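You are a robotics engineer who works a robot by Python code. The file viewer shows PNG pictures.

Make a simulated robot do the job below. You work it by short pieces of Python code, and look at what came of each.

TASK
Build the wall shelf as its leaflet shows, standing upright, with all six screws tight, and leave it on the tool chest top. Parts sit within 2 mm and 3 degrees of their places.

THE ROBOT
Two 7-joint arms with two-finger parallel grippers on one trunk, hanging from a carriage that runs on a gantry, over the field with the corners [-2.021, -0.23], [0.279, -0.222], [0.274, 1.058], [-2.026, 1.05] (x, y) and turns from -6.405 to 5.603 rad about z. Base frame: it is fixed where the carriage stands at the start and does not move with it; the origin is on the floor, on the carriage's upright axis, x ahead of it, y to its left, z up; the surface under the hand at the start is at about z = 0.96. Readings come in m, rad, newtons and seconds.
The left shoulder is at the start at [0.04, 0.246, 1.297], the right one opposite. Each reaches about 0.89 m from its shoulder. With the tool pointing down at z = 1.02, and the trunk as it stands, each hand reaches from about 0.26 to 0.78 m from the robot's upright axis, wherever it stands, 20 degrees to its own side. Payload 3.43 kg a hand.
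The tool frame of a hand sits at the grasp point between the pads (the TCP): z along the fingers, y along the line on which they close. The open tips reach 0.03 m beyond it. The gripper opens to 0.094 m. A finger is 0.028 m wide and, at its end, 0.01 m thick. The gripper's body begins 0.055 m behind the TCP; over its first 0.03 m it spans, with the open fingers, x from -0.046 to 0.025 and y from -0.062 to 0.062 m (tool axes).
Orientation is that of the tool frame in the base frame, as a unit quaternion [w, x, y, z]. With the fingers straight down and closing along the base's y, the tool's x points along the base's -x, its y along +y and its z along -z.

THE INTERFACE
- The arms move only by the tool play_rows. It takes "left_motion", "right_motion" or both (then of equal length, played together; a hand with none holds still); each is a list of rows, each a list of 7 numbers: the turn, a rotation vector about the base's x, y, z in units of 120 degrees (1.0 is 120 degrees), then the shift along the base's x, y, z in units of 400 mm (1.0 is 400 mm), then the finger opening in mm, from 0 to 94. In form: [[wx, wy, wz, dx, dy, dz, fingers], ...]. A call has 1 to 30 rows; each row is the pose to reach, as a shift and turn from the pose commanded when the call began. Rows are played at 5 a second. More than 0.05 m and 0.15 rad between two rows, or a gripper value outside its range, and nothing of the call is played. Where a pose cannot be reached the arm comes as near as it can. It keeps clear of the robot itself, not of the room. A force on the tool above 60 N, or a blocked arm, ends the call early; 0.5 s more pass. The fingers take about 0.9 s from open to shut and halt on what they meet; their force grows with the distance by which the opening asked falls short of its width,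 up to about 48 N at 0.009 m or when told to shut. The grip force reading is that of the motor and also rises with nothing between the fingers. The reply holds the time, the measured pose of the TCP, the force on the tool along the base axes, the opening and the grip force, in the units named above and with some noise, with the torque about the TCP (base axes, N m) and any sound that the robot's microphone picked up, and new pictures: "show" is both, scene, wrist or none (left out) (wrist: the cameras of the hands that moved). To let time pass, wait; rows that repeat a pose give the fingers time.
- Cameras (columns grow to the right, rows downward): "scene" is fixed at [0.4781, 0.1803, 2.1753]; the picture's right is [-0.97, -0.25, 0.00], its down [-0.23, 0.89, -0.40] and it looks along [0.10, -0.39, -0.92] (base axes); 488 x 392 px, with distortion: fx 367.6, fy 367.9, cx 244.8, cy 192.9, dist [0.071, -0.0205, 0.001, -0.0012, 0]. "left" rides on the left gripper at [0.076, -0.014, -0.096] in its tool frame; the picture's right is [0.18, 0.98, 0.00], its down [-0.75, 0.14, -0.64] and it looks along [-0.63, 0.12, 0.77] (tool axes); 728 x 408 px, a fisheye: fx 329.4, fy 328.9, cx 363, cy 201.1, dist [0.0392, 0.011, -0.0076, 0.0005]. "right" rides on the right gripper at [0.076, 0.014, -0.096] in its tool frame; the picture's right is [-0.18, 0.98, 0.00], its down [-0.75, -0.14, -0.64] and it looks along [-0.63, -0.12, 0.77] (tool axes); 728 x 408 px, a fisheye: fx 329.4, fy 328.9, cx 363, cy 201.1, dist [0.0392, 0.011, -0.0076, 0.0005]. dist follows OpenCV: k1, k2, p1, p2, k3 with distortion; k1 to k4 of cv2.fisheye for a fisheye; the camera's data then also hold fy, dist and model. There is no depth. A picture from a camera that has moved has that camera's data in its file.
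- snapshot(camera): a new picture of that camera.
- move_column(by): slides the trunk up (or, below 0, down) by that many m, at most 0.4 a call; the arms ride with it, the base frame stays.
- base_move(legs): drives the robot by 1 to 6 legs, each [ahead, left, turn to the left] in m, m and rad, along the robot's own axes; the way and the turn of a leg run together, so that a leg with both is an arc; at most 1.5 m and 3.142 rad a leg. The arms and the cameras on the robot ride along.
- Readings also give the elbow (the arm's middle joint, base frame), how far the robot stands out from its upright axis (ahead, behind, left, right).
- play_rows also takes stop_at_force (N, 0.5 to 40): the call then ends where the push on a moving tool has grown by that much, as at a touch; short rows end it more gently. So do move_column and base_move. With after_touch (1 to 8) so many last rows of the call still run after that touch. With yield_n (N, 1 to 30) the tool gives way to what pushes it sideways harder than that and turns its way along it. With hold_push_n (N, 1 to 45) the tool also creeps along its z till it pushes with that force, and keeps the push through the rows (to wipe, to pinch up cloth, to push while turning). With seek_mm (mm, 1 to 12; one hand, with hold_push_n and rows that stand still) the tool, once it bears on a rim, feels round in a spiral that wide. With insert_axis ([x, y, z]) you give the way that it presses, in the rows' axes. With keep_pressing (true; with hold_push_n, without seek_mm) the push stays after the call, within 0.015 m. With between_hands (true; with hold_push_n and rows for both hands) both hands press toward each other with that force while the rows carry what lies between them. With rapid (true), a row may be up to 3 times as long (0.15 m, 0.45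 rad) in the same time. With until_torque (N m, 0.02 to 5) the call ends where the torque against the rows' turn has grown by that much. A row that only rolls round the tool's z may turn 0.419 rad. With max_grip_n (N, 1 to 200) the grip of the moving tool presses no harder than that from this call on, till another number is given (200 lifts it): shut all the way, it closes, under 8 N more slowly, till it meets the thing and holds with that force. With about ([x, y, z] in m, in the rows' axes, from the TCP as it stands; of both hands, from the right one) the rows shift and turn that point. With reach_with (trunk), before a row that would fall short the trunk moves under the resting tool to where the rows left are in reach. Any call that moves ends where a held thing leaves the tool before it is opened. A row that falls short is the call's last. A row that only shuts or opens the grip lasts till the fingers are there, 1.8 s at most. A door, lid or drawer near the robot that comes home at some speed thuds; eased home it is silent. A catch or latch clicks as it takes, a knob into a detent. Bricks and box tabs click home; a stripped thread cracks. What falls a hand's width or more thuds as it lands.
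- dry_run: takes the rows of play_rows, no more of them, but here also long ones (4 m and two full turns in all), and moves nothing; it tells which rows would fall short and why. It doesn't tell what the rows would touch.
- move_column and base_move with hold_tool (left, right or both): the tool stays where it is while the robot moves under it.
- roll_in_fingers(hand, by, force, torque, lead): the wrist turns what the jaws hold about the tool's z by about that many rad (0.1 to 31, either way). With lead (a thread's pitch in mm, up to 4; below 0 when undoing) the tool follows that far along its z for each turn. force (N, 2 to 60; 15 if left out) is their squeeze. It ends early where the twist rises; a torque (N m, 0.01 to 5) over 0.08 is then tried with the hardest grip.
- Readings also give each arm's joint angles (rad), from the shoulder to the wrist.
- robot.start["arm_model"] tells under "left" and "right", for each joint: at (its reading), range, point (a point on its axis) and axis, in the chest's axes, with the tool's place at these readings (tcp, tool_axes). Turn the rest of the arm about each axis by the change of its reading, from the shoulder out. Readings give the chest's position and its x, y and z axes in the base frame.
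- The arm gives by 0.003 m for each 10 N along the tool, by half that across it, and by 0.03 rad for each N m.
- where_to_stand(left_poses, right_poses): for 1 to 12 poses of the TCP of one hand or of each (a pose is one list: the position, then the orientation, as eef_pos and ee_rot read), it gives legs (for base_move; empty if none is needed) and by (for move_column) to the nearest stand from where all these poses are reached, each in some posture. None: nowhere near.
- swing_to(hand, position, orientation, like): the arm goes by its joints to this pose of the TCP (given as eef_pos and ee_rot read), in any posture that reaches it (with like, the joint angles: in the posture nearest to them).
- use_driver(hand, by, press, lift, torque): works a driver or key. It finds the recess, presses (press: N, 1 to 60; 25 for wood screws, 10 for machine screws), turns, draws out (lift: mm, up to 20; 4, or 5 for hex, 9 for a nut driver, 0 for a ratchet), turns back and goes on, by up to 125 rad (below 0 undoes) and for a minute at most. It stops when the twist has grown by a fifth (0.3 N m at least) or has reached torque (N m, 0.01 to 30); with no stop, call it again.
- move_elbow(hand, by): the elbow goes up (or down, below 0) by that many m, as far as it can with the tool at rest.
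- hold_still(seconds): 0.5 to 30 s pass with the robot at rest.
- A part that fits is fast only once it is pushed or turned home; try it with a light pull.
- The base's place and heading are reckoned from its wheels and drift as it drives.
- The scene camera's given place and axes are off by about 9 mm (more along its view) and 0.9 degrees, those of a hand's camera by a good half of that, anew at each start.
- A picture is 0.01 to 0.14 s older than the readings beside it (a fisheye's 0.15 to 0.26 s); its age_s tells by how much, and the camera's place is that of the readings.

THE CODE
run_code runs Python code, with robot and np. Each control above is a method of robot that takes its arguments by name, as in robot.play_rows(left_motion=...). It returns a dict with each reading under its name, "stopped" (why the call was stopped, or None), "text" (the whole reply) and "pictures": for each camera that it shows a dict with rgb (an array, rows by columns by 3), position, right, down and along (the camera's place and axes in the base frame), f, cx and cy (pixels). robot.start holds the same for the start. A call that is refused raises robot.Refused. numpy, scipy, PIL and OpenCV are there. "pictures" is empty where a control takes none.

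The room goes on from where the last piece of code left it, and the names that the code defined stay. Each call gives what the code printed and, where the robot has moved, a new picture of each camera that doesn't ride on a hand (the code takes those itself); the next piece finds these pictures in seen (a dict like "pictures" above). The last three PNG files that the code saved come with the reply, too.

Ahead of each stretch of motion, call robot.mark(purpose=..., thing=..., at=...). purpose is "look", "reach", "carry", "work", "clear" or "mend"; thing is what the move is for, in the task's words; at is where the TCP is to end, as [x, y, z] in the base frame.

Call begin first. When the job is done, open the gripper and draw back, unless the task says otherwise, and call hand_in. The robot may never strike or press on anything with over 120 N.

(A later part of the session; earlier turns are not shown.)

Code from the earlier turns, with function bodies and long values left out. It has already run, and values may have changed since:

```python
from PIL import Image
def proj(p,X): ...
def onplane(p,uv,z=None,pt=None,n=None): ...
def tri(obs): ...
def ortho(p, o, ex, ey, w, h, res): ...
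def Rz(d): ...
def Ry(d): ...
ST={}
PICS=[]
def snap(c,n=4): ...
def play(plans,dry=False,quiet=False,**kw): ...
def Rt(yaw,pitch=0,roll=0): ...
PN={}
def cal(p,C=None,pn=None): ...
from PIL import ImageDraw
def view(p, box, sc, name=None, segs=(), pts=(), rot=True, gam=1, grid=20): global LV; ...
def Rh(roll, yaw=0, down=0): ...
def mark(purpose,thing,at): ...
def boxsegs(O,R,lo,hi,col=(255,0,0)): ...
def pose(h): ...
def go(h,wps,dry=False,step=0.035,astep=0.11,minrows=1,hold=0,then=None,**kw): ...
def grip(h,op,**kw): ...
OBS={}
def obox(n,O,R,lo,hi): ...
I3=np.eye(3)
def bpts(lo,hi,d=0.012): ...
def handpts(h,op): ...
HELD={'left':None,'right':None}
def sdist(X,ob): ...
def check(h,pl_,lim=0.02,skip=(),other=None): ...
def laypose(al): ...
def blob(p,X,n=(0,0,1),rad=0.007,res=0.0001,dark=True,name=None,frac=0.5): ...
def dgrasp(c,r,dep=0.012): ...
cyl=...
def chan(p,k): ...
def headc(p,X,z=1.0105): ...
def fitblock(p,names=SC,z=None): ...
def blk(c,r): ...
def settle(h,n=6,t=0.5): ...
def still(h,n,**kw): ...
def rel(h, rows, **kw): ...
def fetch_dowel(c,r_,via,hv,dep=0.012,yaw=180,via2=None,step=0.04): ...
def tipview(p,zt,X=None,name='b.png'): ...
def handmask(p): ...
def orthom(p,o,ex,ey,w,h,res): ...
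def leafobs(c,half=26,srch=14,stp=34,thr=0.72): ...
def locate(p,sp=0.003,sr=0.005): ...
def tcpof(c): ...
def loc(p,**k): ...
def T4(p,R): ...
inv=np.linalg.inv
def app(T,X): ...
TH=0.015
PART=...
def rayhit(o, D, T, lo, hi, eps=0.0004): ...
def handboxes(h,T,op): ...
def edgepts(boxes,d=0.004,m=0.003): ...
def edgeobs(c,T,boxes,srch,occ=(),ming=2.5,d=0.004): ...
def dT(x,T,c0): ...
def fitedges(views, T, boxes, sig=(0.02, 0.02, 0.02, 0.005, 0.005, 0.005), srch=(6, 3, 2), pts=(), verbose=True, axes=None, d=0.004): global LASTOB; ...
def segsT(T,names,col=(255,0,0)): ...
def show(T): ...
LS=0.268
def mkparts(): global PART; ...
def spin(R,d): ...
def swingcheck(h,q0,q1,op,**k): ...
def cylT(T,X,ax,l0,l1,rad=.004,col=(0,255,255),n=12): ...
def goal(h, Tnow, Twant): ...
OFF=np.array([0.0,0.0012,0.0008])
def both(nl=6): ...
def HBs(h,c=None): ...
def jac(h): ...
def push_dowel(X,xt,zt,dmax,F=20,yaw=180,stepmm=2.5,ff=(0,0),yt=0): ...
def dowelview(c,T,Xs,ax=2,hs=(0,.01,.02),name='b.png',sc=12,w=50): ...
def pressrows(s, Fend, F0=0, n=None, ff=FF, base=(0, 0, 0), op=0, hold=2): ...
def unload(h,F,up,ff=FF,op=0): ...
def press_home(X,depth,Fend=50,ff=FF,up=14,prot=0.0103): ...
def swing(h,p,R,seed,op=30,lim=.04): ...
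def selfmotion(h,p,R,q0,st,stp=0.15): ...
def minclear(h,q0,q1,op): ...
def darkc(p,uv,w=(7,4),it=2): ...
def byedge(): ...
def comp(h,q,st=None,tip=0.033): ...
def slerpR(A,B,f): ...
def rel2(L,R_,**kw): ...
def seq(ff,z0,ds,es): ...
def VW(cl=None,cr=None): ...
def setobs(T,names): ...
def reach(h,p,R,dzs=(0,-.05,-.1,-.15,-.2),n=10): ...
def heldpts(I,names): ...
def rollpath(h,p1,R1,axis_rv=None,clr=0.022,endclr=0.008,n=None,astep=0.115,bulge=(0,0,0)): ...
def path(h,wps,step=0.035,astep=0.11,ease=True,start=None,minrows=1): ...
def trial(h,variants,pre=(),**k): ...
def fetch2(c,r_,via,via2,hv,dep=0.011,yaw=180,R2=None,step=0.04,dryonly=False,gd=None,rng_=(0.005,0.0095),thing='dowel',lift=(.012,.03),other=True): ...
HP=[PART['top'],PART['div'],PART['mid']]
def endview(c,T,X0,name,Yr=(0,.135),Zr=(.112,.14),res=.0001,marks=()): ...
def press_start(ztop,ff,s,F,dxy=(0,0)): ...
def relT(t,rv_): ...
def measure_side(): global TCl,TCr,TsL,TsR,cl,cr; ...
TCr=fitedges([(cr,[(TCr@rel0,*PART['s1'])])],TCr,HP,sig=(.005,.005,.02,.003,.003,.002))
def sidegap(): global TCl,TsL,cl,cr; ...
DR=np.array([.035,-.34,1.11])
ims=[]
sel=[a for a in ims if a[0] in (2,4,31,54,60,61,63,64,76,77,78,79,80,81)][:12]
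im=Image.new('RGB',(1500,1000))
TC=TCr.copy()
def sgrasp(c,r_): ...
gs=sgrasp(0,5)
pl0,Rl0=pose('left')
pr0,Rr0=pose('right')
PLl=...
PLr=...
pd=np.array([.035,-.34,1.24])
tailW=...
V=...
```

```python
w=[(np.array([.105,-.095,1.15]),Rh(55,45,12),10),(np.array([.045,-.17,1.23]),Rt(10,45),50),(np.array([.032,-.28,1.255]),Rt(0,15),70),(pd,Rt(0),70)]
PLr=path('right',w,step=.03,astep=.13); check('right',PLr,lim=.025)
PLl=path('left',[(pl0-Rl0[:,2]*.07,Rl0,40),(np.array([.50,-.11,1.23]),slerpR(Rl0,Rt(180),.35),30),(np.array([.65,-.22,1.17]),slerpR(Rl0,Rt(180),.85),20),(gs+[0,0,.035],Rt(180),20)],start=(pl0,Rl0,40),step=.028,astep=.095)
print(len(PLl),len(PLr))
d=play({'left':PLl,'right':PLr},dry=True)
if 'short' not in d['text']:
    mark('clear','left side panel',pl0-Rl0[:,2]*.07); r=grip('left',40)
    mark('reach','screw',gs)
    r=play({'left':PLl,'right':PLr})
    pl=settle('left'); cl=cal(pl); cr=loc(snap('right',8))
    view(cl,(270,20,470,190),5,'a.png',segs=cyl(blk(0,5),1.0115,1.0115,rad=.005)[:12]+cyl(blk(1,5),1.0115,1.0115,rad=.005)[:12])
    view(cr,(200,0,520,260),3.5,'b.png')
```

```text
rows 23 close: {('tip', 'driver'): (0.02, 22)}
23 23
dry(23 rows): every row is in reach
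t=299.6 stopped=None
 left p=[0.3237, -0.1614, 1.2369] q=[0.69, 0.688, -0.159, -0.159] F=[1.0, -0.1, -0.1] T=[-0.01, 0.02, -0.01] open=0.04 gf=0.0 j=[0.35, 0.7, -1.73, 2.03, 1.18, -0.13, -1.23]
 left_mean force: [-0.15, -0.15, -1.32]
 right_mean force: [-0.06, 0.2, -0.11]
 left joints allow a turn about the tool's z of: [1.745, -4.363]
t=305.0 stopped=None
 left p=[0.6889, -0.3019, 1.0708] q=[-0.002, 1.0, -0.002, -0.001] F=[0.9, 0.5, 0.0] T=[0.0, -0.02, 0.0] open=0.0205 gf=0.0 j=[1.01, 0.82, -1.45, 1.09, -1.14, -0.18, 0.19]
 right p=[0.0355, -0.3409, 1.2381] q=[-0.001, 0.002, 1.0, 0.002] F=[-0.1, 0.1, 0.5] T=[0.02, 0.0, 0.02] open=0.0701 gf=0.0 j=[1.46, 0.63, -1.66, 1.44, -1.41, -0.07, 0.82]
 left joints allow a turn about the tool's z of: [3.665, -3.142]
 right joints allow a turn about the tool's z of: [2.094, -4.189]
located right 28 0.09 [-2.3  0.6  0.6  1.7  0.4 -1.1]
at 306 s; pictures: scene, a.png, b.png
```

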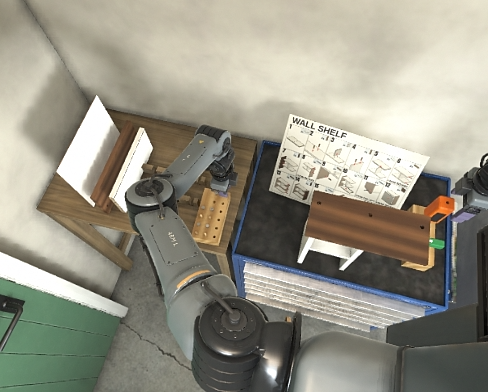

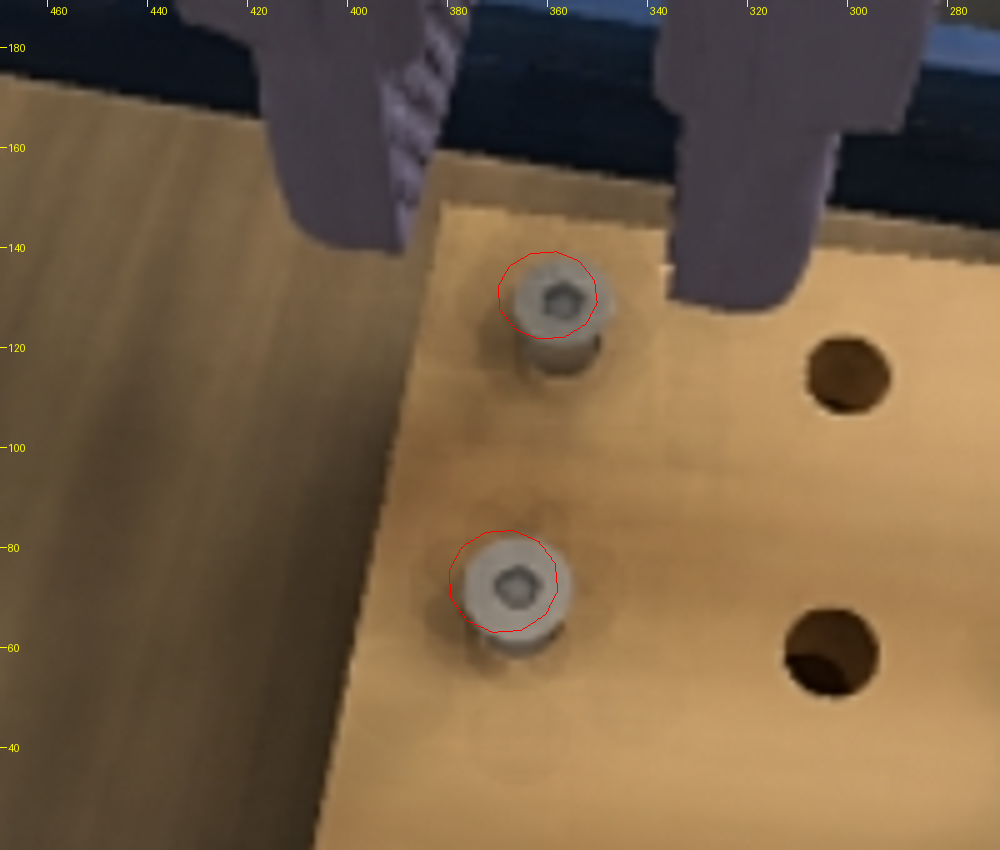

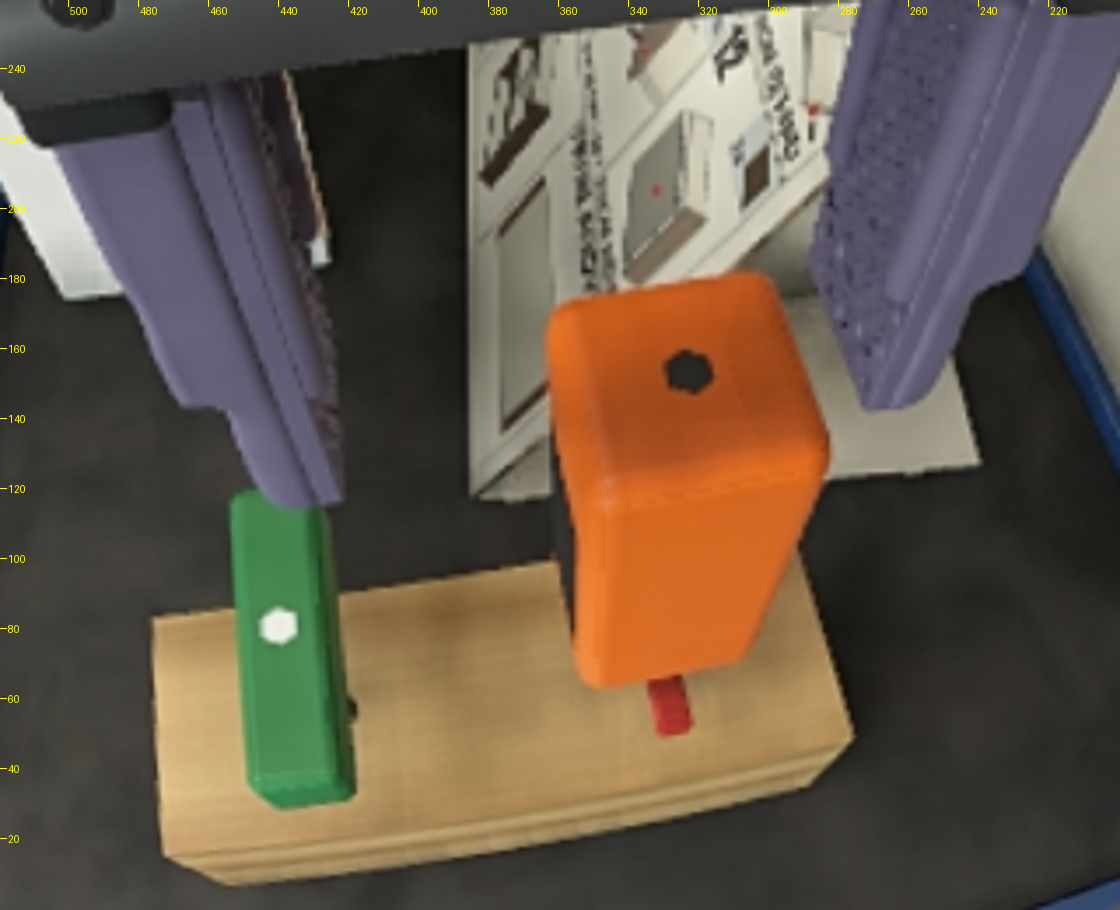

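```python
crD=cr
Xh,dia=headc(cl,blk(0,5),z=1.0115); print(Xh,dia)
gs=np.array([Xh[0],Xh[1],1.0367])
SH=[app(TC,[-LS/2-TH,.0347,Z])[0] for Z in (-.0075,.126)]; print(SH)
hv=SH[0]+OFF+[0,0,.075+.010]
def pick_screw(gs,via2,hv,yaw=180,R2=None):
    R=Rt(yaw); R2=R if R2 is None else R2
    PL=path('left',[(gs+[0,0,.012],R,20)],step=.03)+[(gs,R,20),(gs,R,20),(gs,R,0)]
    P2=[(gs+[0,0,l],R,0) for l in (.012,.032,.055)]
    P2+=path('left',[(v[0],v[1],0) for v in via2]+[(hv,R2,0)],start=P2[-1],step=.04,astep=.13)
    HELD['left']=bpts((-.004,-.004,.03),(.004,.004,.075)); check('left',P2[3:],other=('right',pose('right'),40)); HELD['left']=None
    d=play({'left':PL+P2},dry=True)
    if 'short' in d['text']: return None
    mark('reach','screw',gs); r=play({'left':PL}); tp,tR=pose('left'); print('grasp err',(tp-gs)*1000)
    if r['stopped'] or not .005<r['left_opening']<.012: return None
    mark('carry','screw',hv)
    for i,l in enumerate((.012,.032,.055)): P2[i]=(tp+[0,0,l],tR,0)
    r=play({'left':P2}); return settle('left',8)
p=pick_screw(gs,[(np.array([.64,-.28,1.20]),Rt(180)),(np.array([.52,-.255,1.325]),Rt(180)),(hv+[.04,0,.015],Rt(180))],hv)
if p is not None:
    cl=loc(p); Tt_=T4(*tcpof(cl))
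    TB=fitedges([(cl,[])],TC,[PART['s1']],sig=(.003,.003,.02,.003,.003,.001)); show(TB); byedge()
    view(cl,(200,0,520,260),3.5,'a.png',segs=segsT(TB,['s1']))
    view(cl,(335,90,385,170),12,'b.png',gam=.6,grid=10,segs=sum([cylT(Tt_,[0,0,0],2,z_,z_,rad=.0025,col=(255,0,0))[:12] for z_ in (.065,.075)],[])+cylT(Tt_,[0,0,0],2,.025,.025,rad=.005)[:12])
```

```text
[ 0.6899 -0.2995  1.0115] 0.009668570079099372
[array([ 0.262 , -0.2456,  1.2403]), array([ 0.3955, -0.2454,  1.2401])]
rows 15 close: {('held', 'block'): (0.0173, 0), ('held', 'A_s1'): (0.0108, 14)}
dry(22 rows): every row is in reach
t=307.2 stopped=None
 left p=[0.6904, -0.302, 1.0382] q=[0.003, 1.0, -0.002, -0.001] F=[0.0, 0.1, -0.6] T=[0.01, 0.0, 0.03] open=0.0081 gf=48.2 j=[0.97, 0.77, -1.46, 0.99, -1.06, -0.17, 0.14]
 left_mean force: [-0.08, 0.14, -0.11]
 right_mean force: [-0.11, -0.02, -0.12]
 left joints allow a turn about the tool's z of: [3.665, -6.283]
grasp err [ 1.5021 -2.3905  0.8999]
t=311.3 stopped=None
 left p=[0.2592, -0.2436, 1.328] q=[-0.002, 1.0, 0.003, 0.001] F=[0.1, -0.4, -0.2] T=[0.02, 0.06, 0.04] open=0.0087 gf=47.5 j=[1.85, 0.11, -1.91, 1.68, -1.23, 0.24, 1.56]
 left joints allow a turn about the tool's z of: [4.887, -1.396]
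located left 160 0.05 [-3.3 -0.9  5.2 -0.1 -2.2 -1.6]
delta (mrad,mm) [-0.1 -1.6 -5.7 -0.1  1.  -0.7] sd [2.99 2.55 1.36 0.75 0.07 0.16] [(77, 0.1)]
[ 0.2691 -0.2785  1.0904] rotvec deg [ 0.45 90.01  0.06]
   left {4: (6, 0.03), 8: (23, -0.02), 9: (48, 0.01)}
at 312 s; pictures: scene, a.png, b.png
```

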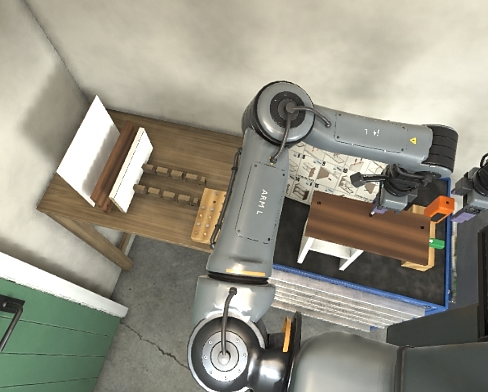

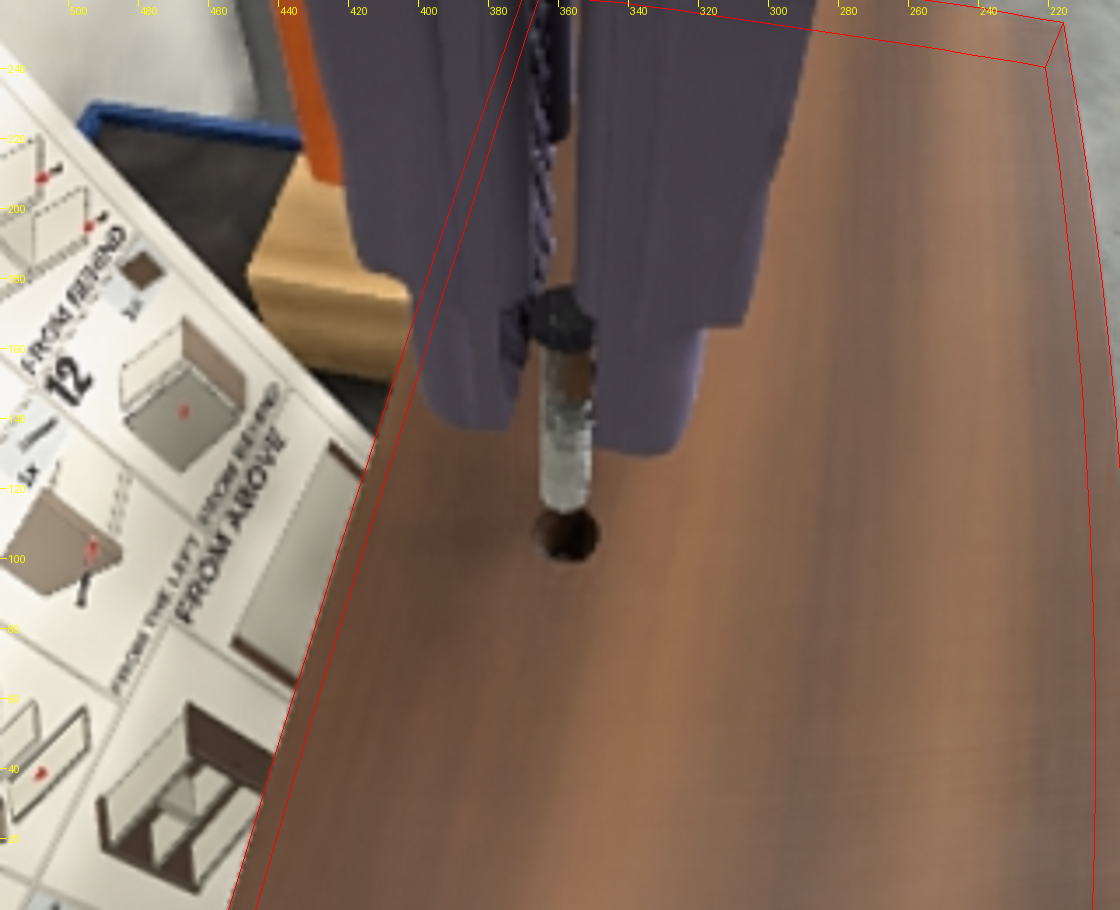

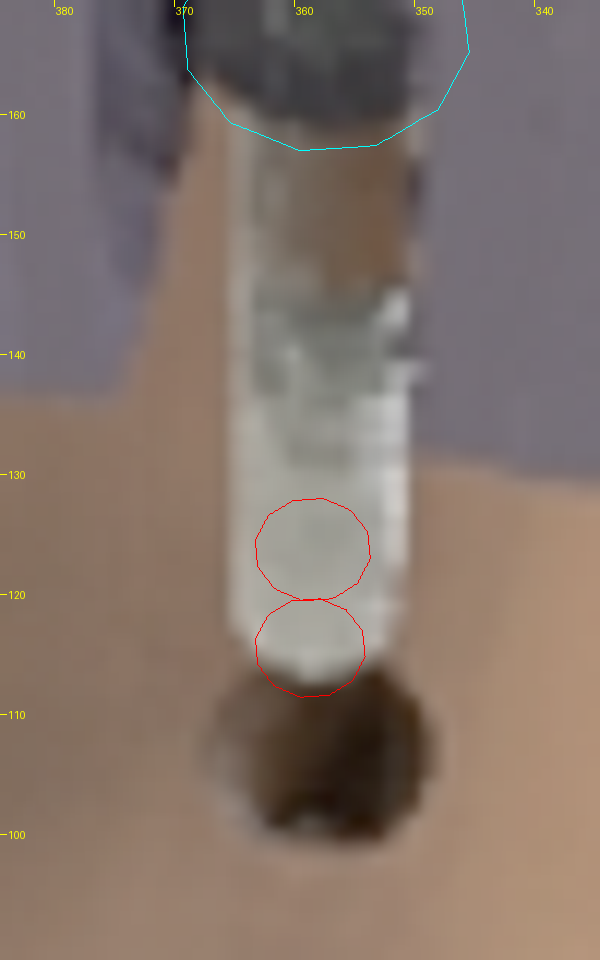

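```python
def holecentre(c,X,n=(0,0,1),rad=.009,res=.0001,name=None):
    X=np.array(X,float); ex=np.array([1.,0,0]); ey=np.array([0,-1.,0])
    g=ortho(c,X-ex*rad-ey*rad,ex,ey,2*rad,2*rad,res)
    if name: Image.fromarray((255*(g/255.)**.6).astype(np.uint8)).resize((720,720),Image.BICUBIC).save(name)
    return g
Hs=onplane(cl,np.array([[358.,107.3]]),z=app(TB,[-LS/2-TH,.035,0])[0][2])[0]; ht=app(inv(Tt_),Hs)[0]*1000; print(Hs,ht, app(inv(TB),Hs))
d_=Tt_[:3,:3]@np.array([ht[0]+0.9,ht[1],0]); gap=ht[2]-75; print(d_,gap)
mark('work','screw',pose('left')[0]+[0,0,-.027])
z0=pose('left')[0][2]
r=rel('left',[(d_[0],d_[1],-d,0) for d in np.arange(4,gap+24,3.5)],stop_at_force=5)
print('depth',(z0-pose('left')[0][2])*1000-gap)
p=settle('left',8); c=cal(p); print(ST['left_mean force'],ST['left_opening'])
view(c,(325,100,395,190),10,'b.png',gam=.6,grid=10)
```

```text
[ 0.2601 -0.2441  1.2396] [-0.0078 -0.4923 85.938 ] [[-0.149   0.0351 -0.0091]]
[ 0.8879  0.4999 -0.0001] 10.937968682954008
t=314.2 stopped=stopped in row 9 (left hand): the force on the tool changed by as much as was asked; the commanded pose now lies on the row's line, as far along as the tool got
 left p=[0.2596, -0.2422, 1.2992] q=[-0.002, 1.0, 0.003, 0.001] F=[0.5, 0.3, 0.8] T=[0.08, 0.01, -0.01] open=0.0087 gf=47.5 j=[1.81, 0.1, -1.96, 1.67, -1.19, 0.21, 1.56]
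 left joints allow a turn about the tool's z of: [4.887, -1.396]
 stopped in row 9 (left hand): the force on the tool changed by as much as was asked; the commanded pose now lies on the row's line, as far along as the tool got
depth 16.80296379149153
[-0.35, 0.44, 0.44] 0.0087
at 315 s; pictures: scene, b.png
```

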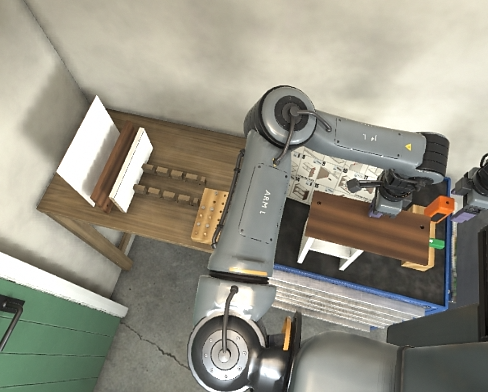

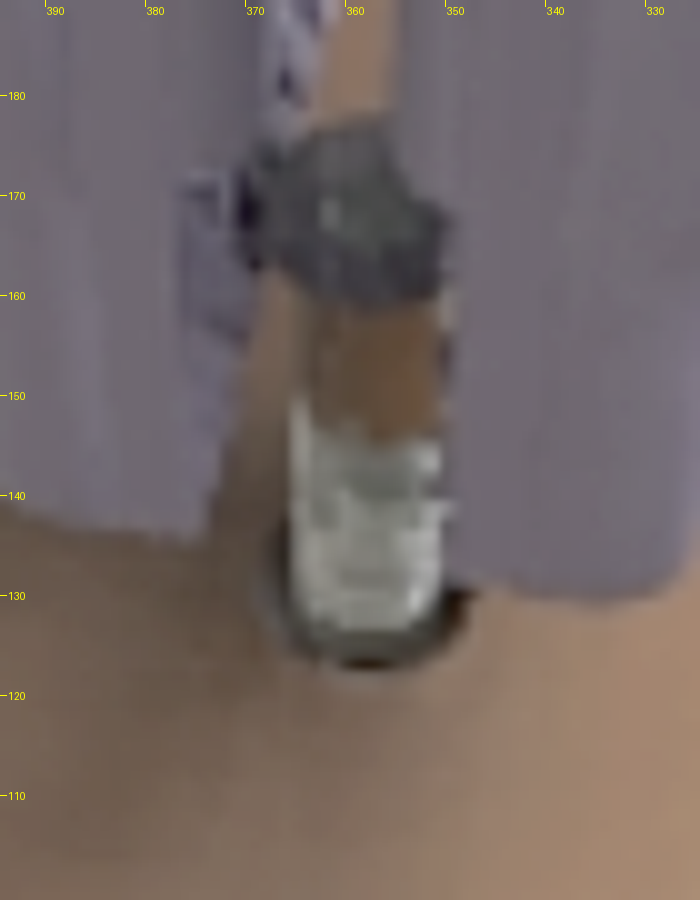

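```python
obox('scr0',Hs,I3,(-.005,-.005,0),(.005,.005,.034))
mark('clear','screw',pose('left')[0]+[0,0,.03]); r=grip('left',22)
tp,tR=pose('left'); gs=sgrasp(1,5)+[0.0003,0.0016,0]
PL=path('left',[(tp+[0,0,.022],tR,22),(np.array([.40,-.25,1.32]),Rt(180),22),(np.array([.56,-.265,1.28]),Rt(180),22),(np.array([.68,-.29,1.15]),Rt(180),20),(gs+[0,0,.033],Rt(180),20)],step=.042); check('left',PL[2:])
mark('reach','screw',gs); r=play({'left':PL})
cl=cal(settle('left')); Xh,dia=headc(cl,blk(1,5),z=1.0115); print(Xh,dia)
Hs1=app(TB,[-LS/2-TH,.0351,.1244])[0]
hv=Hs1+OFF+[0.001,0.001,.075+.010]
if np.linalg.norm(Xh[:2]-gs[:2])<.003:
  p=pick_screw(np.array([Xh[0],Xh[1],1.0367]),[(np.array([.66,-.28,1.20]),Rt(180)),(np.array([.53,-.255,1.32]),Rt(180)),(hv+[.04,0,.012],Rt(180))],hv)
  if p is not None:
    cl=loc(p); Tt_=T4(*tcpof(cl))
    TB=fitedges([(cl,[])],TB,[PART['s1']],sig=(.003,.003,.02,.003,.003,.001)); show(TB); byedge()
    view(cl,(200,0,520,260),3.5,'a.png',segs=segsT(TB,['s1']))
    view(cl,(335,90,385,180),10,'b.png',gam=.6,grid=10,segs=sum([cylT(Tt_,[0,0,0],2,z_,z_,rad=.0025,col=(255,0,0))[:12] for z_ in (.075,)],[])+cylT(Tt_,[0,0,0],2,.025,.025,rad=.005)[:12])
```

```text
t=315.5 stopped=None
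 left p=[0.2596, -0.2423, 1.2992] q=[-0.002, 1.0, 0.003, 0.001] F=[-0.6, -0.2, -0.1] T=[0.01, 0.01, 0.02] open=0.0224 gf=0.0 j=[1.81, 0.1, -1.96, 1.67, -1.19, 0.21, 1.56]
 left_mean force: [0.14, 0.05, 0.2]
 right_mean force: [0.03, -0.03, -0.23]
 left joints allow a turn about the tool's z of: [4.887, -1.396]
rows 14 close: {}
t=319.3 stopped=None
 left p=[0.7182, -0.2988, 1.0698] q=[0.002, 1.0, -0.002, 0.002] F=[0.4, 0.7, 0.5] T=[0.05, 0.02, 0.0] open=0.0205 gf=0.1 j=[1.34, 0.81, -2.13, 1.14, -0.83, 0.13, 0.42]
 left joints allow a turn about the tool's z of: [3.665, -2.967]
[ 0.719  -0.3007  1.0115] 0.009778888280747175
rows 13 close: {('held', 'block'): (0.0153, 0), ('held', 'A_s1'): (0.0102, 12)}
dry(20 rows): every row is in reach
t=321.4 stopped=None
 left p=[0.7182, -0.3003, 1.0366] q=[-0.003, 1.0, 0.002, 0.001] F=[-0.2, -0.4, 0.3] T=[0.01, -0.01, 0.01] open=0.0086 gf=47.8 j=[1.25, 0.74, -2.13, 1.0, -0.79, 0.17, 0.4]
 left_mean force: [-0.21, -0.25, 0.08]
 right_mean force: [0.05, 0.0, 0.29]
 left joints allow a turn about the tool's z of: [3.665, -6.283]
grasp err [0.6952 0.566  0.2682]
t=325.1 stopped=None
 left p=[0.3927, -0.243, 1.3248] q=[0.0, 1.0, 0.002, 0.001] F=[-0.1, 0.4, -0.5] T=[-0.03, 0.02, 0.03] open=0.0086 gf=47.9 j=[1.88, 0.47, -1.99, 1.92, -1.23, 0.18, 1.41]
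 left joints allow a turn about the tool's z of: [4.538, -1.571]
located left 231 0.07 [-2.7 -0.   5.9 -1.1 -0.7 -0.4]
delta (mrad,mm) [-1.2 -0.7 -1.  -0.3  0.4  0.1] sd [2.96 2.17 1.2  0.07 0.14 0.33] [(126, 0.09)]
[ 0.2688 -0.2783  1.0906] rotvec deg [ 0.45 89.97 -0.03]
   left {1: (3, 0.1), 3: (3, -0.02), 6: (32, -0.01), 7: (31, 0.0), 8: (10, 0.07), 9: (47, 0.0)}
at 326 s; pictures: scene, a.png, b.png
```

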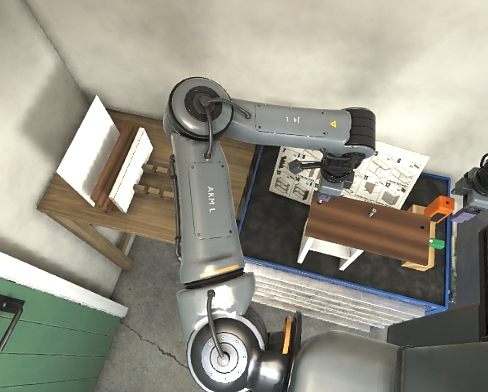

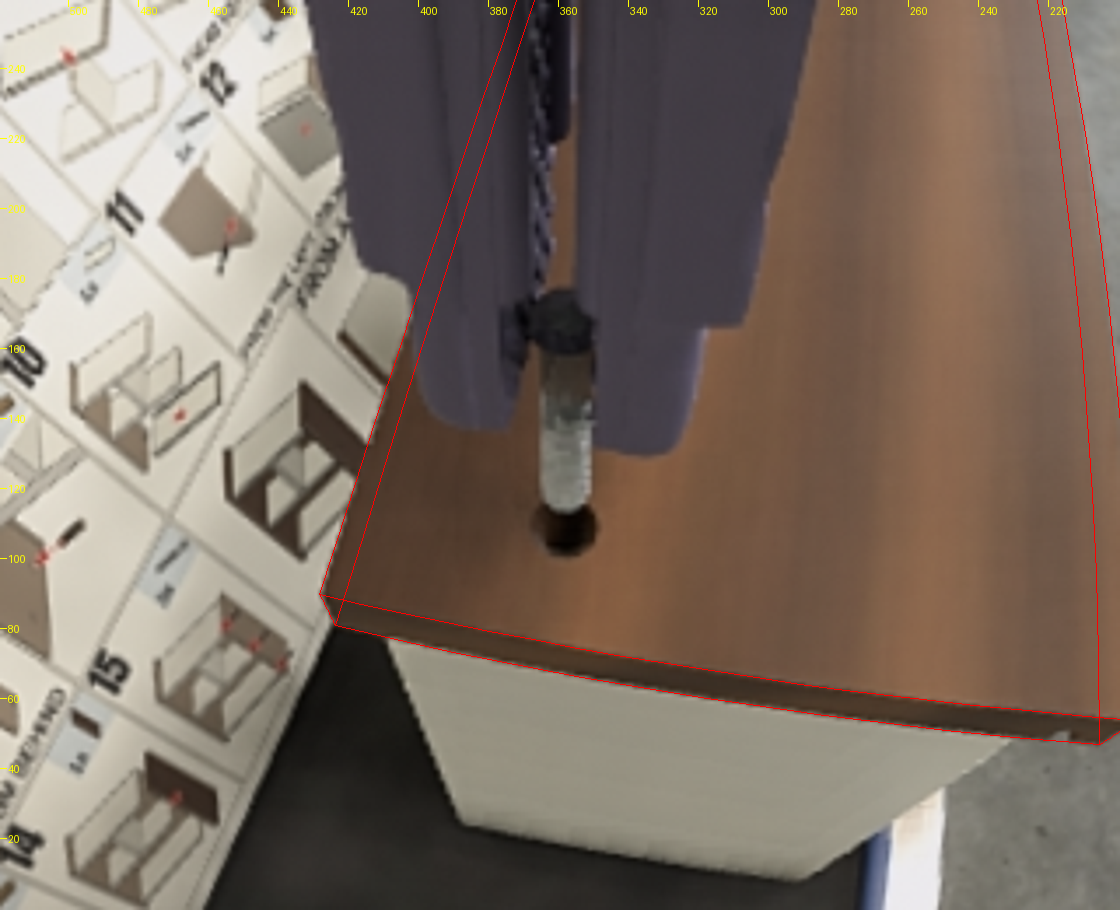

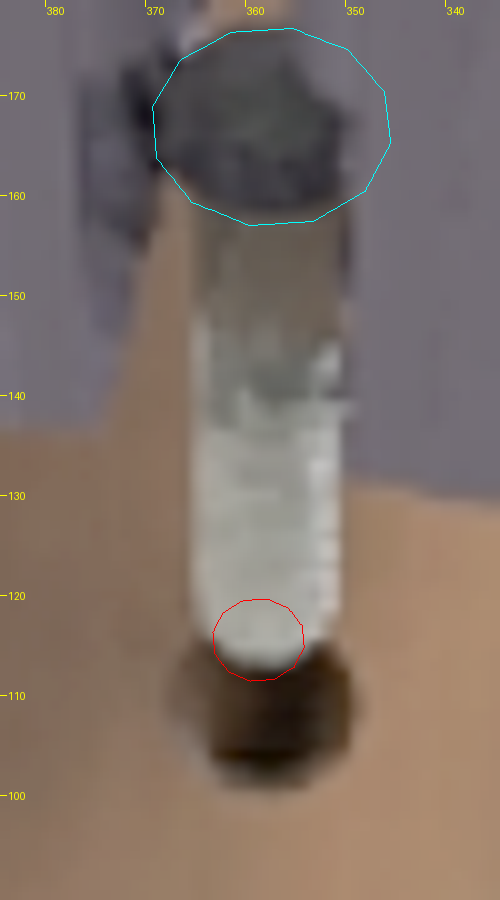

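```python
def drop_screw(cl,uv,zs,xt=-0.8,yt=0,zt=75):
    Tt_=T4(*tcpof(cl)); Hs=onplane(cl,np.array([uv],float),z=zs)[0]; ht=app(inv(Tt_),Hs)[0]*1000; print(Hs,ht)
    d_=Tt_[:3,:3]@np.array([ht[0]-xt,ht[1]-yt,0]); gap=ht[2]-zt
    mark('work','screw',pose('left')[0]+[0,0,-.027]); z0=pose('left')[0][2]
    r=rel('left',[(d_[0],d_[1],-d,0) for d in np.arange(4,gap+25,3.5)],stop_at_force=5)
    print('depth',(z0-pose('left')[0][2])*1000-gap); return Hs
Hs1=drop_screw(cl,(358.1,109),app(TB,[-LS/2-TH,.035,.126])[0][2]); print(app(inv(TB),Hs1))
p=settle('left',8); c=cal(p); print(ST['left_mean force'],ST['left_opening'])
view(c,(325,100,395,190),7,'b.png',gam=.6,grid=10)
c81=cal(PICS[81],pn=PN[81]); c61=cal(PICS[61],pn=PN[61]); c2=cal(PICS[2]); csn=cal(snap('scene',12))
u1=darkc(crD,(323,153.5),w=(10,9)); X0=onplane(crD,u1[None],z=1.18)[0]; print(u1,X0)
u2=darkc(c81,proj(c81,X0)[0],w=(6,5),it=4); u3=darkc(csn,proj(csn,X0)[0],w=(3,3),it=4); print(u2,u3)
DTOP,e=tri([(crD,u1),(c81,u2)]); print(DTOP,e,proj(csn,DTOP))
u=proj(c81,DTOP-[0,0,.08])[0]; view(c81,(u[0]-60,u[1]-70,u[0]+60,u[1]+70),7,'a.png',pts=[DTOP],grid=10)
u=proj(c61,DTOP-[0,0,.08])[0]; view(c61,(u[0]-60,u[1]-70,u[0]+60,u[1]+70),7,'c.png',pts=[DTOP],grid=10)
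```

```text
[ 0.3951 -0.2443  1.2398] [-0.0419 -0.3998 83.6531]
t=327.9 stopped=stopped in row 9 (left hand): the force on the tool changed by as much as was asked; the commanded pose now lies on the row's line, as far along as the tool got
 left p=[0.3943, -0.2427, 1.2988] q=[0.0, 1.0, 0.002, 0.001] F=[-0.6, 0.3, 0.6] T=[0.04, -0.03, 0.03] open=0.0086 gf=47.6 j=[1.83, 0.47, -2.01, 1.9, -1.2, 0.12, 1.4]
 left joints allow a turn about the tool's z of: [4.538, -1.571]
 stopped in row 9 (left hand): the force on the tool changed by as much as was asked; the commanded pose now lies on the row's line, as far along as the tool got
depth 17.24410783314583
[[-0.149   0.0353  0.1263]]
[0.06, -0.65, 0.36] 0.0086
[322.647  153.2155] [ 0.0481 -0.3608  1.18  ]
[470.1674 302.0995] [446.9834 202.2067]
[ 0.0468 -0.3603  1.1823] [array([-0.1,  0.1]), array([-0.1, -0. ])] [[446.8671 202.263 ]]
at 329 s; pictures: scene, b.png, a.png, c.png
```

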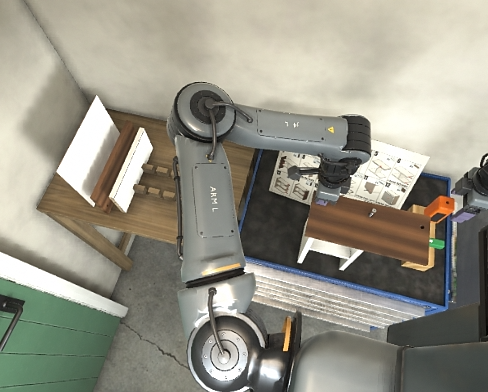

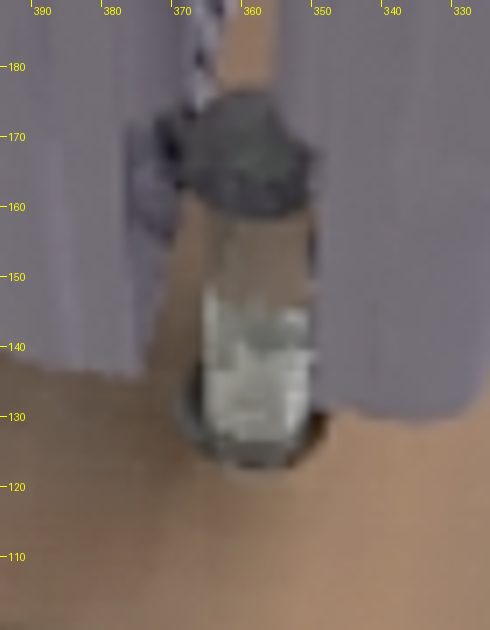

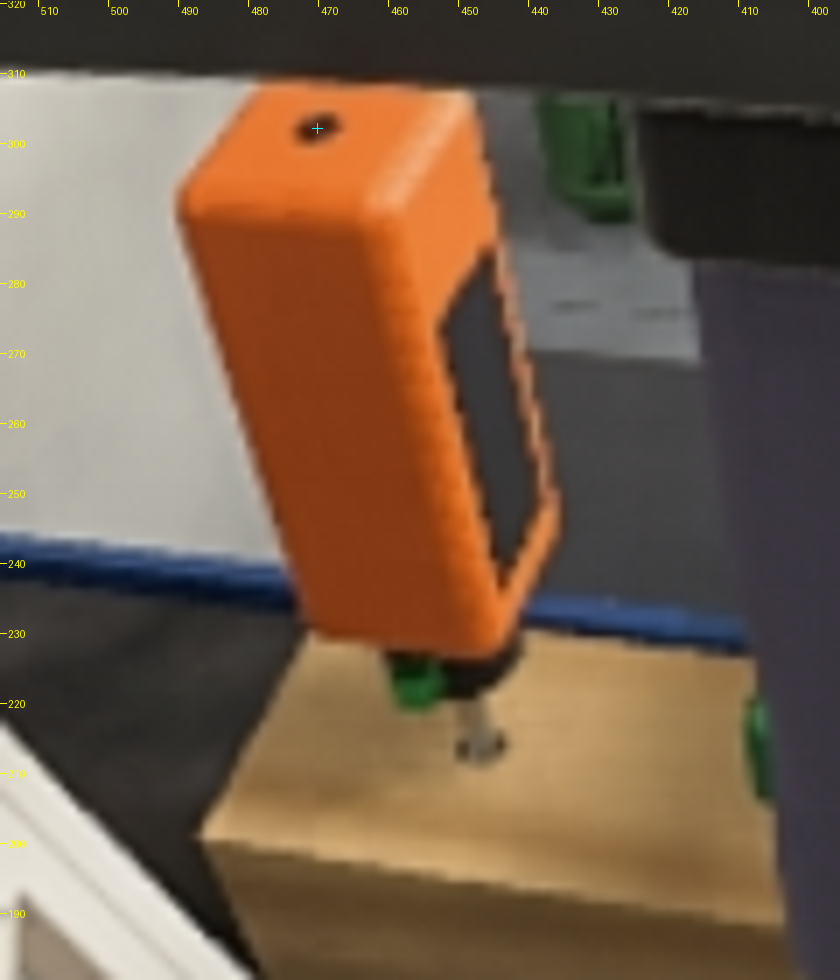

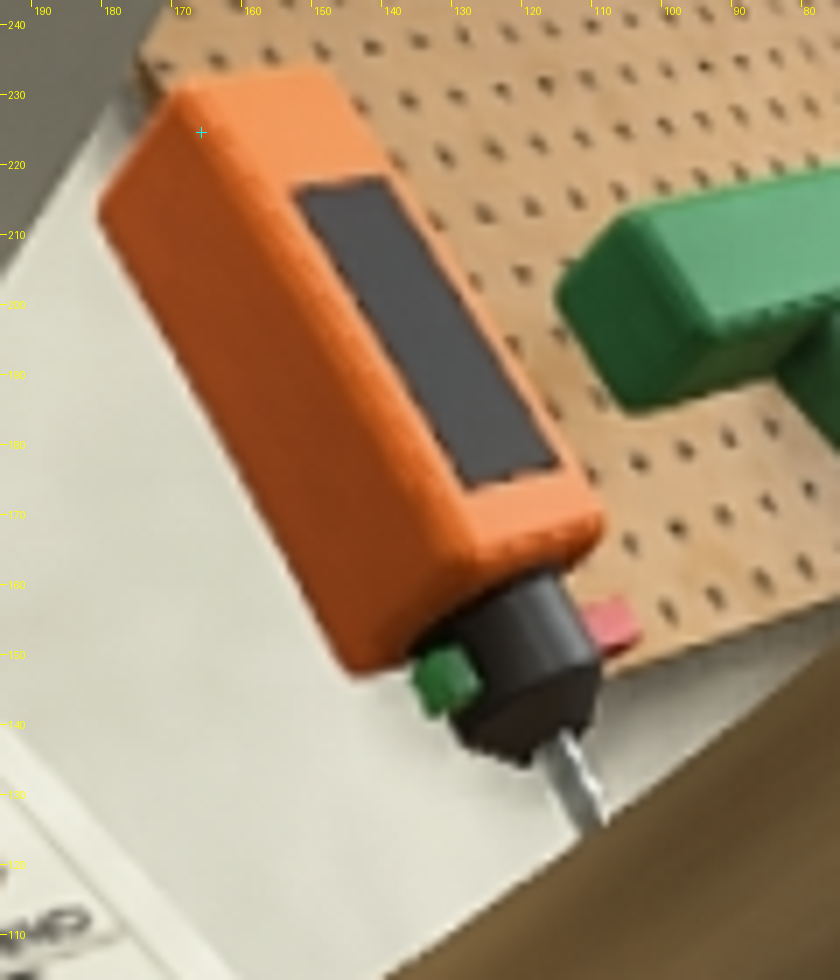

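```python
G,e=tri([(c81,(456.7,222.3)),(c61,(132.8,145.3))]); print('green',G,e)
Rr,e=tri([(crD,(327.5,53)),(c61,(105.5,155))]); print('red',Rr,e)
B1=onplane(c81,np.array([[446.8,214.]]),z=1.031)[0]; print('hole',B1, proj(c61,B1),proj(c61,B1+[0,0,.02]))
Tdr=T4(DTOP,Rz(2)); best=None
for a,b in ((.017,.018),(.018,.018),(.018,.02),(.016,.02),(.017,.017)):
    box=((-a,-b,-.105),(a,b,0)); T_=fitedges([(crD,[]),(c81,[]),(c61,[])],Tdr,[box],sig=(.03,.03,.06,.001,.001,.001),srch=(5,3)); print(a,b); show(T_)
    if (a,b)==(.018,.018): Tdr2=T_; box2=box
view(crD,(270,30,380,200),5,'a.png',segs=segsT(Tdr2,[box2]),pts=[Rr,G])
u=proj(c61,DTOP-[0,0,.08])[0]; view(c61,(u[0]-60,u[1]-70,u[0]+60,u[1]+70),6,'c.png',pts=[Rr,G,B1],segs=segsT(Tdr2,[box2])+[(DTOP,B1,(0,255,0))],grid=10)
```

```text
green [ 0.0652 -0.3613  1.0653] [array([ 0.2, -0.1]), array([-0.2,  0.2])]
red [ 0.0165 -0.3597  1.0662] [array([ 0.6, -0.8]), array([ 0.6, -0.2])]
hole [ 0.0489 -0.3594  1.031 ] [[109.4231 123.4559]] [[117.0211 138.557 ]]
delta (mrad,mm) [ 8.5 52.  15.3 -0.7 -1.5 -1.5] sd [2.62 3.01 6.79 0.13 0.09 0.19] [(106, 0.81), (62, 1.41), (107, 0.82)]
0.017 0.018
[ 0.0489 -0.3622  1.1807] rotvec deg [0.54 2.97 2.88]
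delta (mrad,mm) [ 8.3 33.5 25.8 -0.3 -1.2 -1.6] sd [2.6  2.88 6.38 0.11 0.09 0.17] [(102, 0.73), (61, 0.98), (108, 0.68)]
0.018 0.018
[ 0.0482 -0.3619  1.1806] rotvec deg [0.51 1.91 3.48]
delta (mrad,mm) [-12.4  27.8 -68.5   0.3   0.7  -2. ] sd [2.01 2.76 4.42 0.1  0.07 0.15] [(111, 0.7), (66, 0.41), (108, 0.52)]
0.018 0.02
[ 0.0485 -0.359   1.1803] rotvec deg [-0.68  1.61 -1.92]
delta (mrad,mm) [ -9.1  23.  -58.4   2.2   0.6  -2.1] sd [2.01 3.12 3.73 0.11 0.06 0.16] [(83, 0.35), (67, 0.42), (106, 0.34)]
0.016 0.02
[ 0.0502 -0.3593  1.1802] rotvec deg [-0.5   1.33 -1.35]
delta (mrad,mm) [14.2 62.4 -6.4 -1.  -1.5 -1.1] sd [2.54 2.33 6.67 0.11 0.1  0.15] [(99, 0.92), (58, 1.28), (105, 0.78)]
0.017 0.017
[ 0.0491 -0.3626  1.1811] rotvec deg [0.87 3.56 1.63]
at 329 s; pictures: a.png, c.png
```

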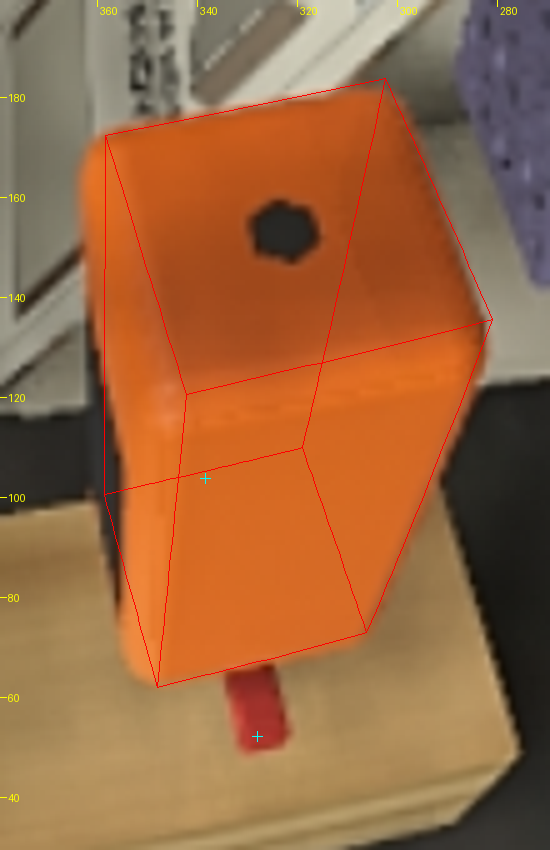

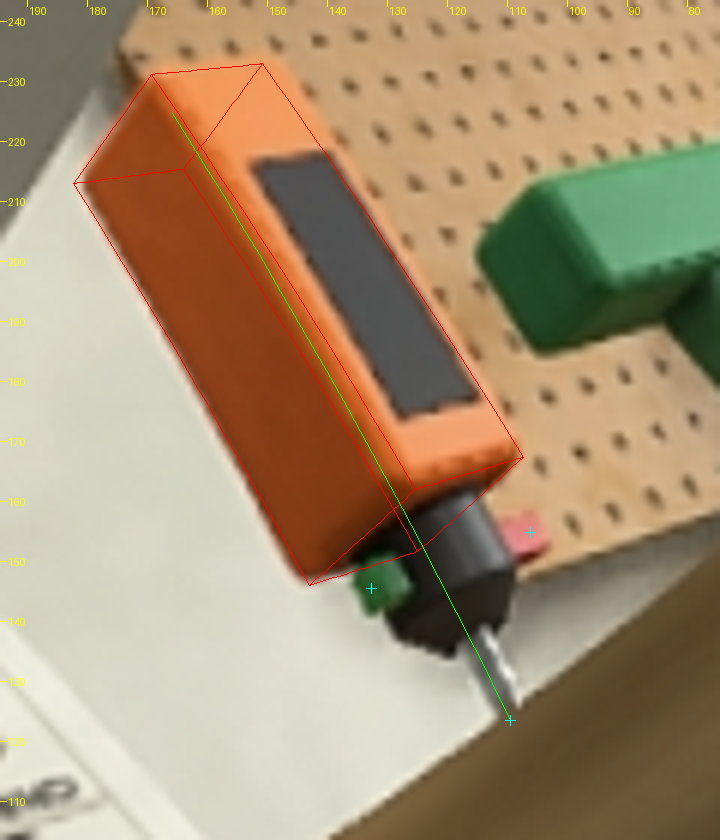

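```python
obox('scr1',Hs1,I3,(-.005,-.005,0),(.005,.005,.034))
TC=T4([0.269,-0.2790,1.091],Rz(0.1)@Ry(90)); setobs(TC,['mid','div','top','s1'])
ZG=0.030; YG=0.088
pgL=app(TC,[0,YG,ZG])[0]+OFF+[0,0,.001]; RgL=Rh(-90,0.1)
tp,tR=pose('left')
W=[(tp+[0,0,.022],tR,22),(np.array([.46,-.19,1.31]),slerpR(tR,RgL,.15),25),(np.array([.49,-.10,1.21]),slerpR(tR,RgL,.6),35),(np.array([.39,-.085,1.11]),slerpR(tR,RgL,.97),45),(pgL+[0.004,.085,0],RgL,45),(pgL+[0,.06,0],RgL,45)]
PLl=path('left',W,start=(tp,tR,22),step=.035,astep=.12); check('left',PLl[2:],lim=.015)
RD=Rt(-1.9); gD=np.array([0.0475,-0.360,1.1823-0.046])+OFF
PLr=path('right',[(gD+[0,0,.095],RD,70),(gD+[0,0,.07],RD,70)],step=.012)
print(len(PLl),len(PLr))
d=play({'left':PLl+path('left',[(pgL,RgL,45)],start=PLl[-1]),'right':PLr+path('right',[(gD,RD,70)],start=PLr[-1])},dry=True)
if 'short' not in d['text']:
    mark('clear','screw',tp+[0,0,.022]); r=grip('left',22)
    mark('reach','divider',pgL)
    r=play({'left':PLl,'right':PLr}); cl,cr=both()
    AP=HP+[PART['s1']]
    TC=fitedges([(cl,[])],TC,AP,sig=(.004,.004,.02,.003,.003,.002)); show(TC); byedge()
    view(cl,(100,0,640,330),2.2,'a.png',segs=segsT(TC,['top','mid','div','s1']))
    u1=darkc(cr,proj(cr,DTOP)[0],w=(13,12),it=3); Xn=onplane(cr,u1[None],z=DTOP[2])[0]; print('driver top in tool',app(inv(T4(*tcpof(cr))),Xn)*1000)
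    view(cr,(230,30,480,260),4,'b.png',pts=[DTOP])
```

```text
rows 17 close: {('tip', 'div'): (0.0133, 16)}
19 5
dry(21 rows): left hand would fall short: row 8, 9, 10, 11, 12, 13, 14, 15, 16, 17, 18, 19, 20, 21 (row 8: joint 4, 5 at its end (1 is at the shoulder); short by 0.007 m and 0.035 rad; another posture of the arm reaches the last pose; with reach_with the robot looks for a place from which the rows are in reach)
at 329 s; pictures: scene
```

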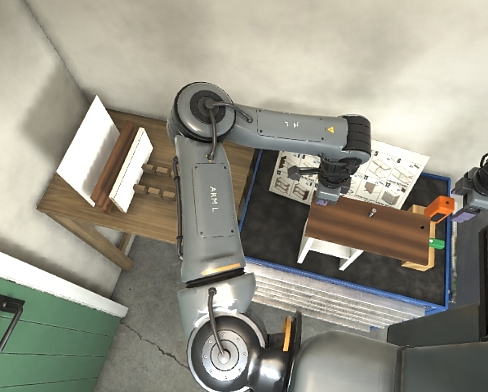

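```python
endW=[(pgL+[0.03,.088,0.005],Rh(-90,-6),45),(pgL+[0,.06,0],RgL,45)]
V={'a':[(tp+[0,0,.022],tR,22),(np.array([.50,-.22,1.30]),Rt(180,25),25),(np.array([.52,-.17,1.20]),Rh(-45,-55,25),35),(np.array([.45,-.105,1.12]),Rh(-80,-25,5),45)]+endW,
   'b':[(tp+[0,0,.022],tR,22),(np.array([.52,-.23,1.29]),Rt(180,15),25),(np.array([.58,-.20,1.18]),Rh(-60,-45,45),35),(np.array([.48,-.11,1.11]),Rh(-85,-20,10),45)]+endW,
   'c':[(tp+[0,0,.022],tR,22),(np.array([.50,-.24,1.30]),Rt(180,5),25),(np.array([.54,-.22,1.15]),Rh(-80,-15,55),35),(np.array([.48,-.11,1.10]),Rh(-88,-10,10),45)]+endW}
OK={}
for n,w in V.items():
    PL=path('left',w,start=(tp,tR,22),step=.035,astep=.12); print(n); check('left',PL[2:],lim=.015); d=play({'left':PL+path('left',[(pgL,RgL,45)],start=PL[-1])},dry=True)
    if 'short' not in d['text']: OK[n]=PL
```

```text
a
rows 22 close: {('tip', 'top'): (0.0117, 17), ('tip', 'div'): (0.0133, 21)}
dry(26 rows): every row is in reach
b
rows 21 close: {('tip', 'top'): (0.0095, 16), ('tip', 'div'): (0.0133, 20)}
dry(25 rows): every row is in reach
c
rows 20 close: {('tip', 'top'): (0.0103, 15), ('tip', 'div'): (0.0133, 19)}
dry(24 rows): every row is in reach
at 329 s; pictures: scene
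```

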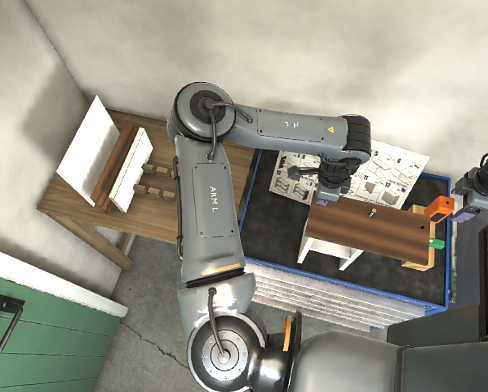

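```python
w=[(tp+[0,0,.022],tR,22),(np.array([.50,-.22,1.30]),Rt(180,25),25),(np.array([.525,-.16,1.20]),Rh(-45,-55,25),35),(np.array([.45,-.085,1.12]),Rh(-80,-25,5),45),(pgL+[0.04,.098,0.005],Rh(-90,-6),45),(pgL+[0,.068,0],RgL,45)]
PLl=path('left',w,start=(tp,tR,22),step=.035,astep=.12); check('left',PLl[2:],lim=.025)
d=play({'left':PLl+path('left',[(pgL,RgL,45)],start=PLl[-1]),'right':PLr+path('right',[(gD,RD,70)],start=PLr[-1])},dry=True)
if 'short' not in d['text']:
    mark('clear','screw',tp+[0,0,.022]); r=grip('left',22)
    mark('reach','divider',pgL)
    r=play({'left':PLl,'right':PLr}); cl,cr=both()
    AP=HP+[PART['s1']]
    TC=fitedges([(cl,[])],TC,AP,sig=(.004,.004,.02,.003,.003,.002)); show(TC); byedge()
    view(cl,(100,0,640,330),2.2,'a.png',segs=segsT(TC,['top','mid','div','s1']))
    u1=darkc(cr,proj(cr,DTOP)[0],w=(13,12),it=3); Xn=onplane(cr,u1[None],z=DTOP[2])[0]; print('driver top in tool',app(inv(T4(*tcpof(cr))),Xn)*1000)
    view(cr,(230,30,480,260),4,'b.png',pts=[DTOP])
```

```text
rows 22 close: {('tip', 'div'): (0.0161, 21), ('tip', 'mid'): (0.0186, 21)}
dry(26 rows): every row is in reach
t=329.3 stopped=None
 left p=[0.3934, -0.2431, 1.2991] q=[0.001, 1.0, 0.002, 0.001] F=[0.5, -0.6, -0.5] T=[0.03, -0.03, 0.01] open=0.0216 gf=0.0 j=[1.83, 0.47, -2.01, 1.9, -1.2, 0.12, 1.4]
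 left_mean force: [0.06, -0.57, -0.06]
 right_mean force: [-0.01, 0.15, -0.06]
 left joints allow a turn about the tool's z of: [4.538, -1.571]
t=334.7 stopped=None
 left p=[0.2961, -0.1232, 1.0918] q=[0.707, 0.707, 0.0, 0.0] F=[0.3, -0.6, -0.7] T=[-0.02, 0.0, -0.02] open=0.0457 gf=0.1 j=[-0.15, 0.12, -1.26, 1.28, 1.33, 0.23, -1.17]
 right p=[0.0464, -0.3585, 1.2075] q=[-0.002, 0.018, 1.0, 0.001] F=[0.0, 0.0, -0.9] T=[0.0, 0.02, -0.01] open=0.0701 gf=0.1 j=[1.46, 0.54, -1.79, 1.31, -1.28, -0.02, 0.82]
 left joints allow a turn about the tool's z of: [1.745, -3.84]
 right joints allow a turn about the tool's z of: [2.269, -4.189]
located left 59 0.07 [ 0.9  2.6 -5.2  2.7 -1.4 -1.5]
located right 18 0.09 [-1.  -0.5  0.1  1.4 -0.2 -2.4]
delta (mrad,mm) [  3.3  -2.3 -10.7   1.6   0.9   1.5] sd [0.49 0.34 0.61 0.04 0.06 0.04] [(424, 0.3)]
[ 0.27   -0.2782  1.0923] rotvec deg [ 0.56 89.87 -0.25]
   left {0: (2, -1.96), 2: (14, -0.36), 4: (14, 2.05), 14: (3, -0.86), 17: (26, 0.6), 21: (17, 1.31), 22: (19, 0.6), 23: (22, -0.3), 25: (56, 0.17), 26: (37, -0.35), 27: (42, 0.44), 30: (28, -0.14), 31: (28, -0.09), 33: (3, 0.13), 35: (3, -0.1), 45: (41, 0.1), 46: (30, -0.49), 47: (39, 0.08)}
driver top in tool [[ 2.5632 -0.8448 23.0384]]
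at 335 s; pictures: scene, a.png, b.png
```

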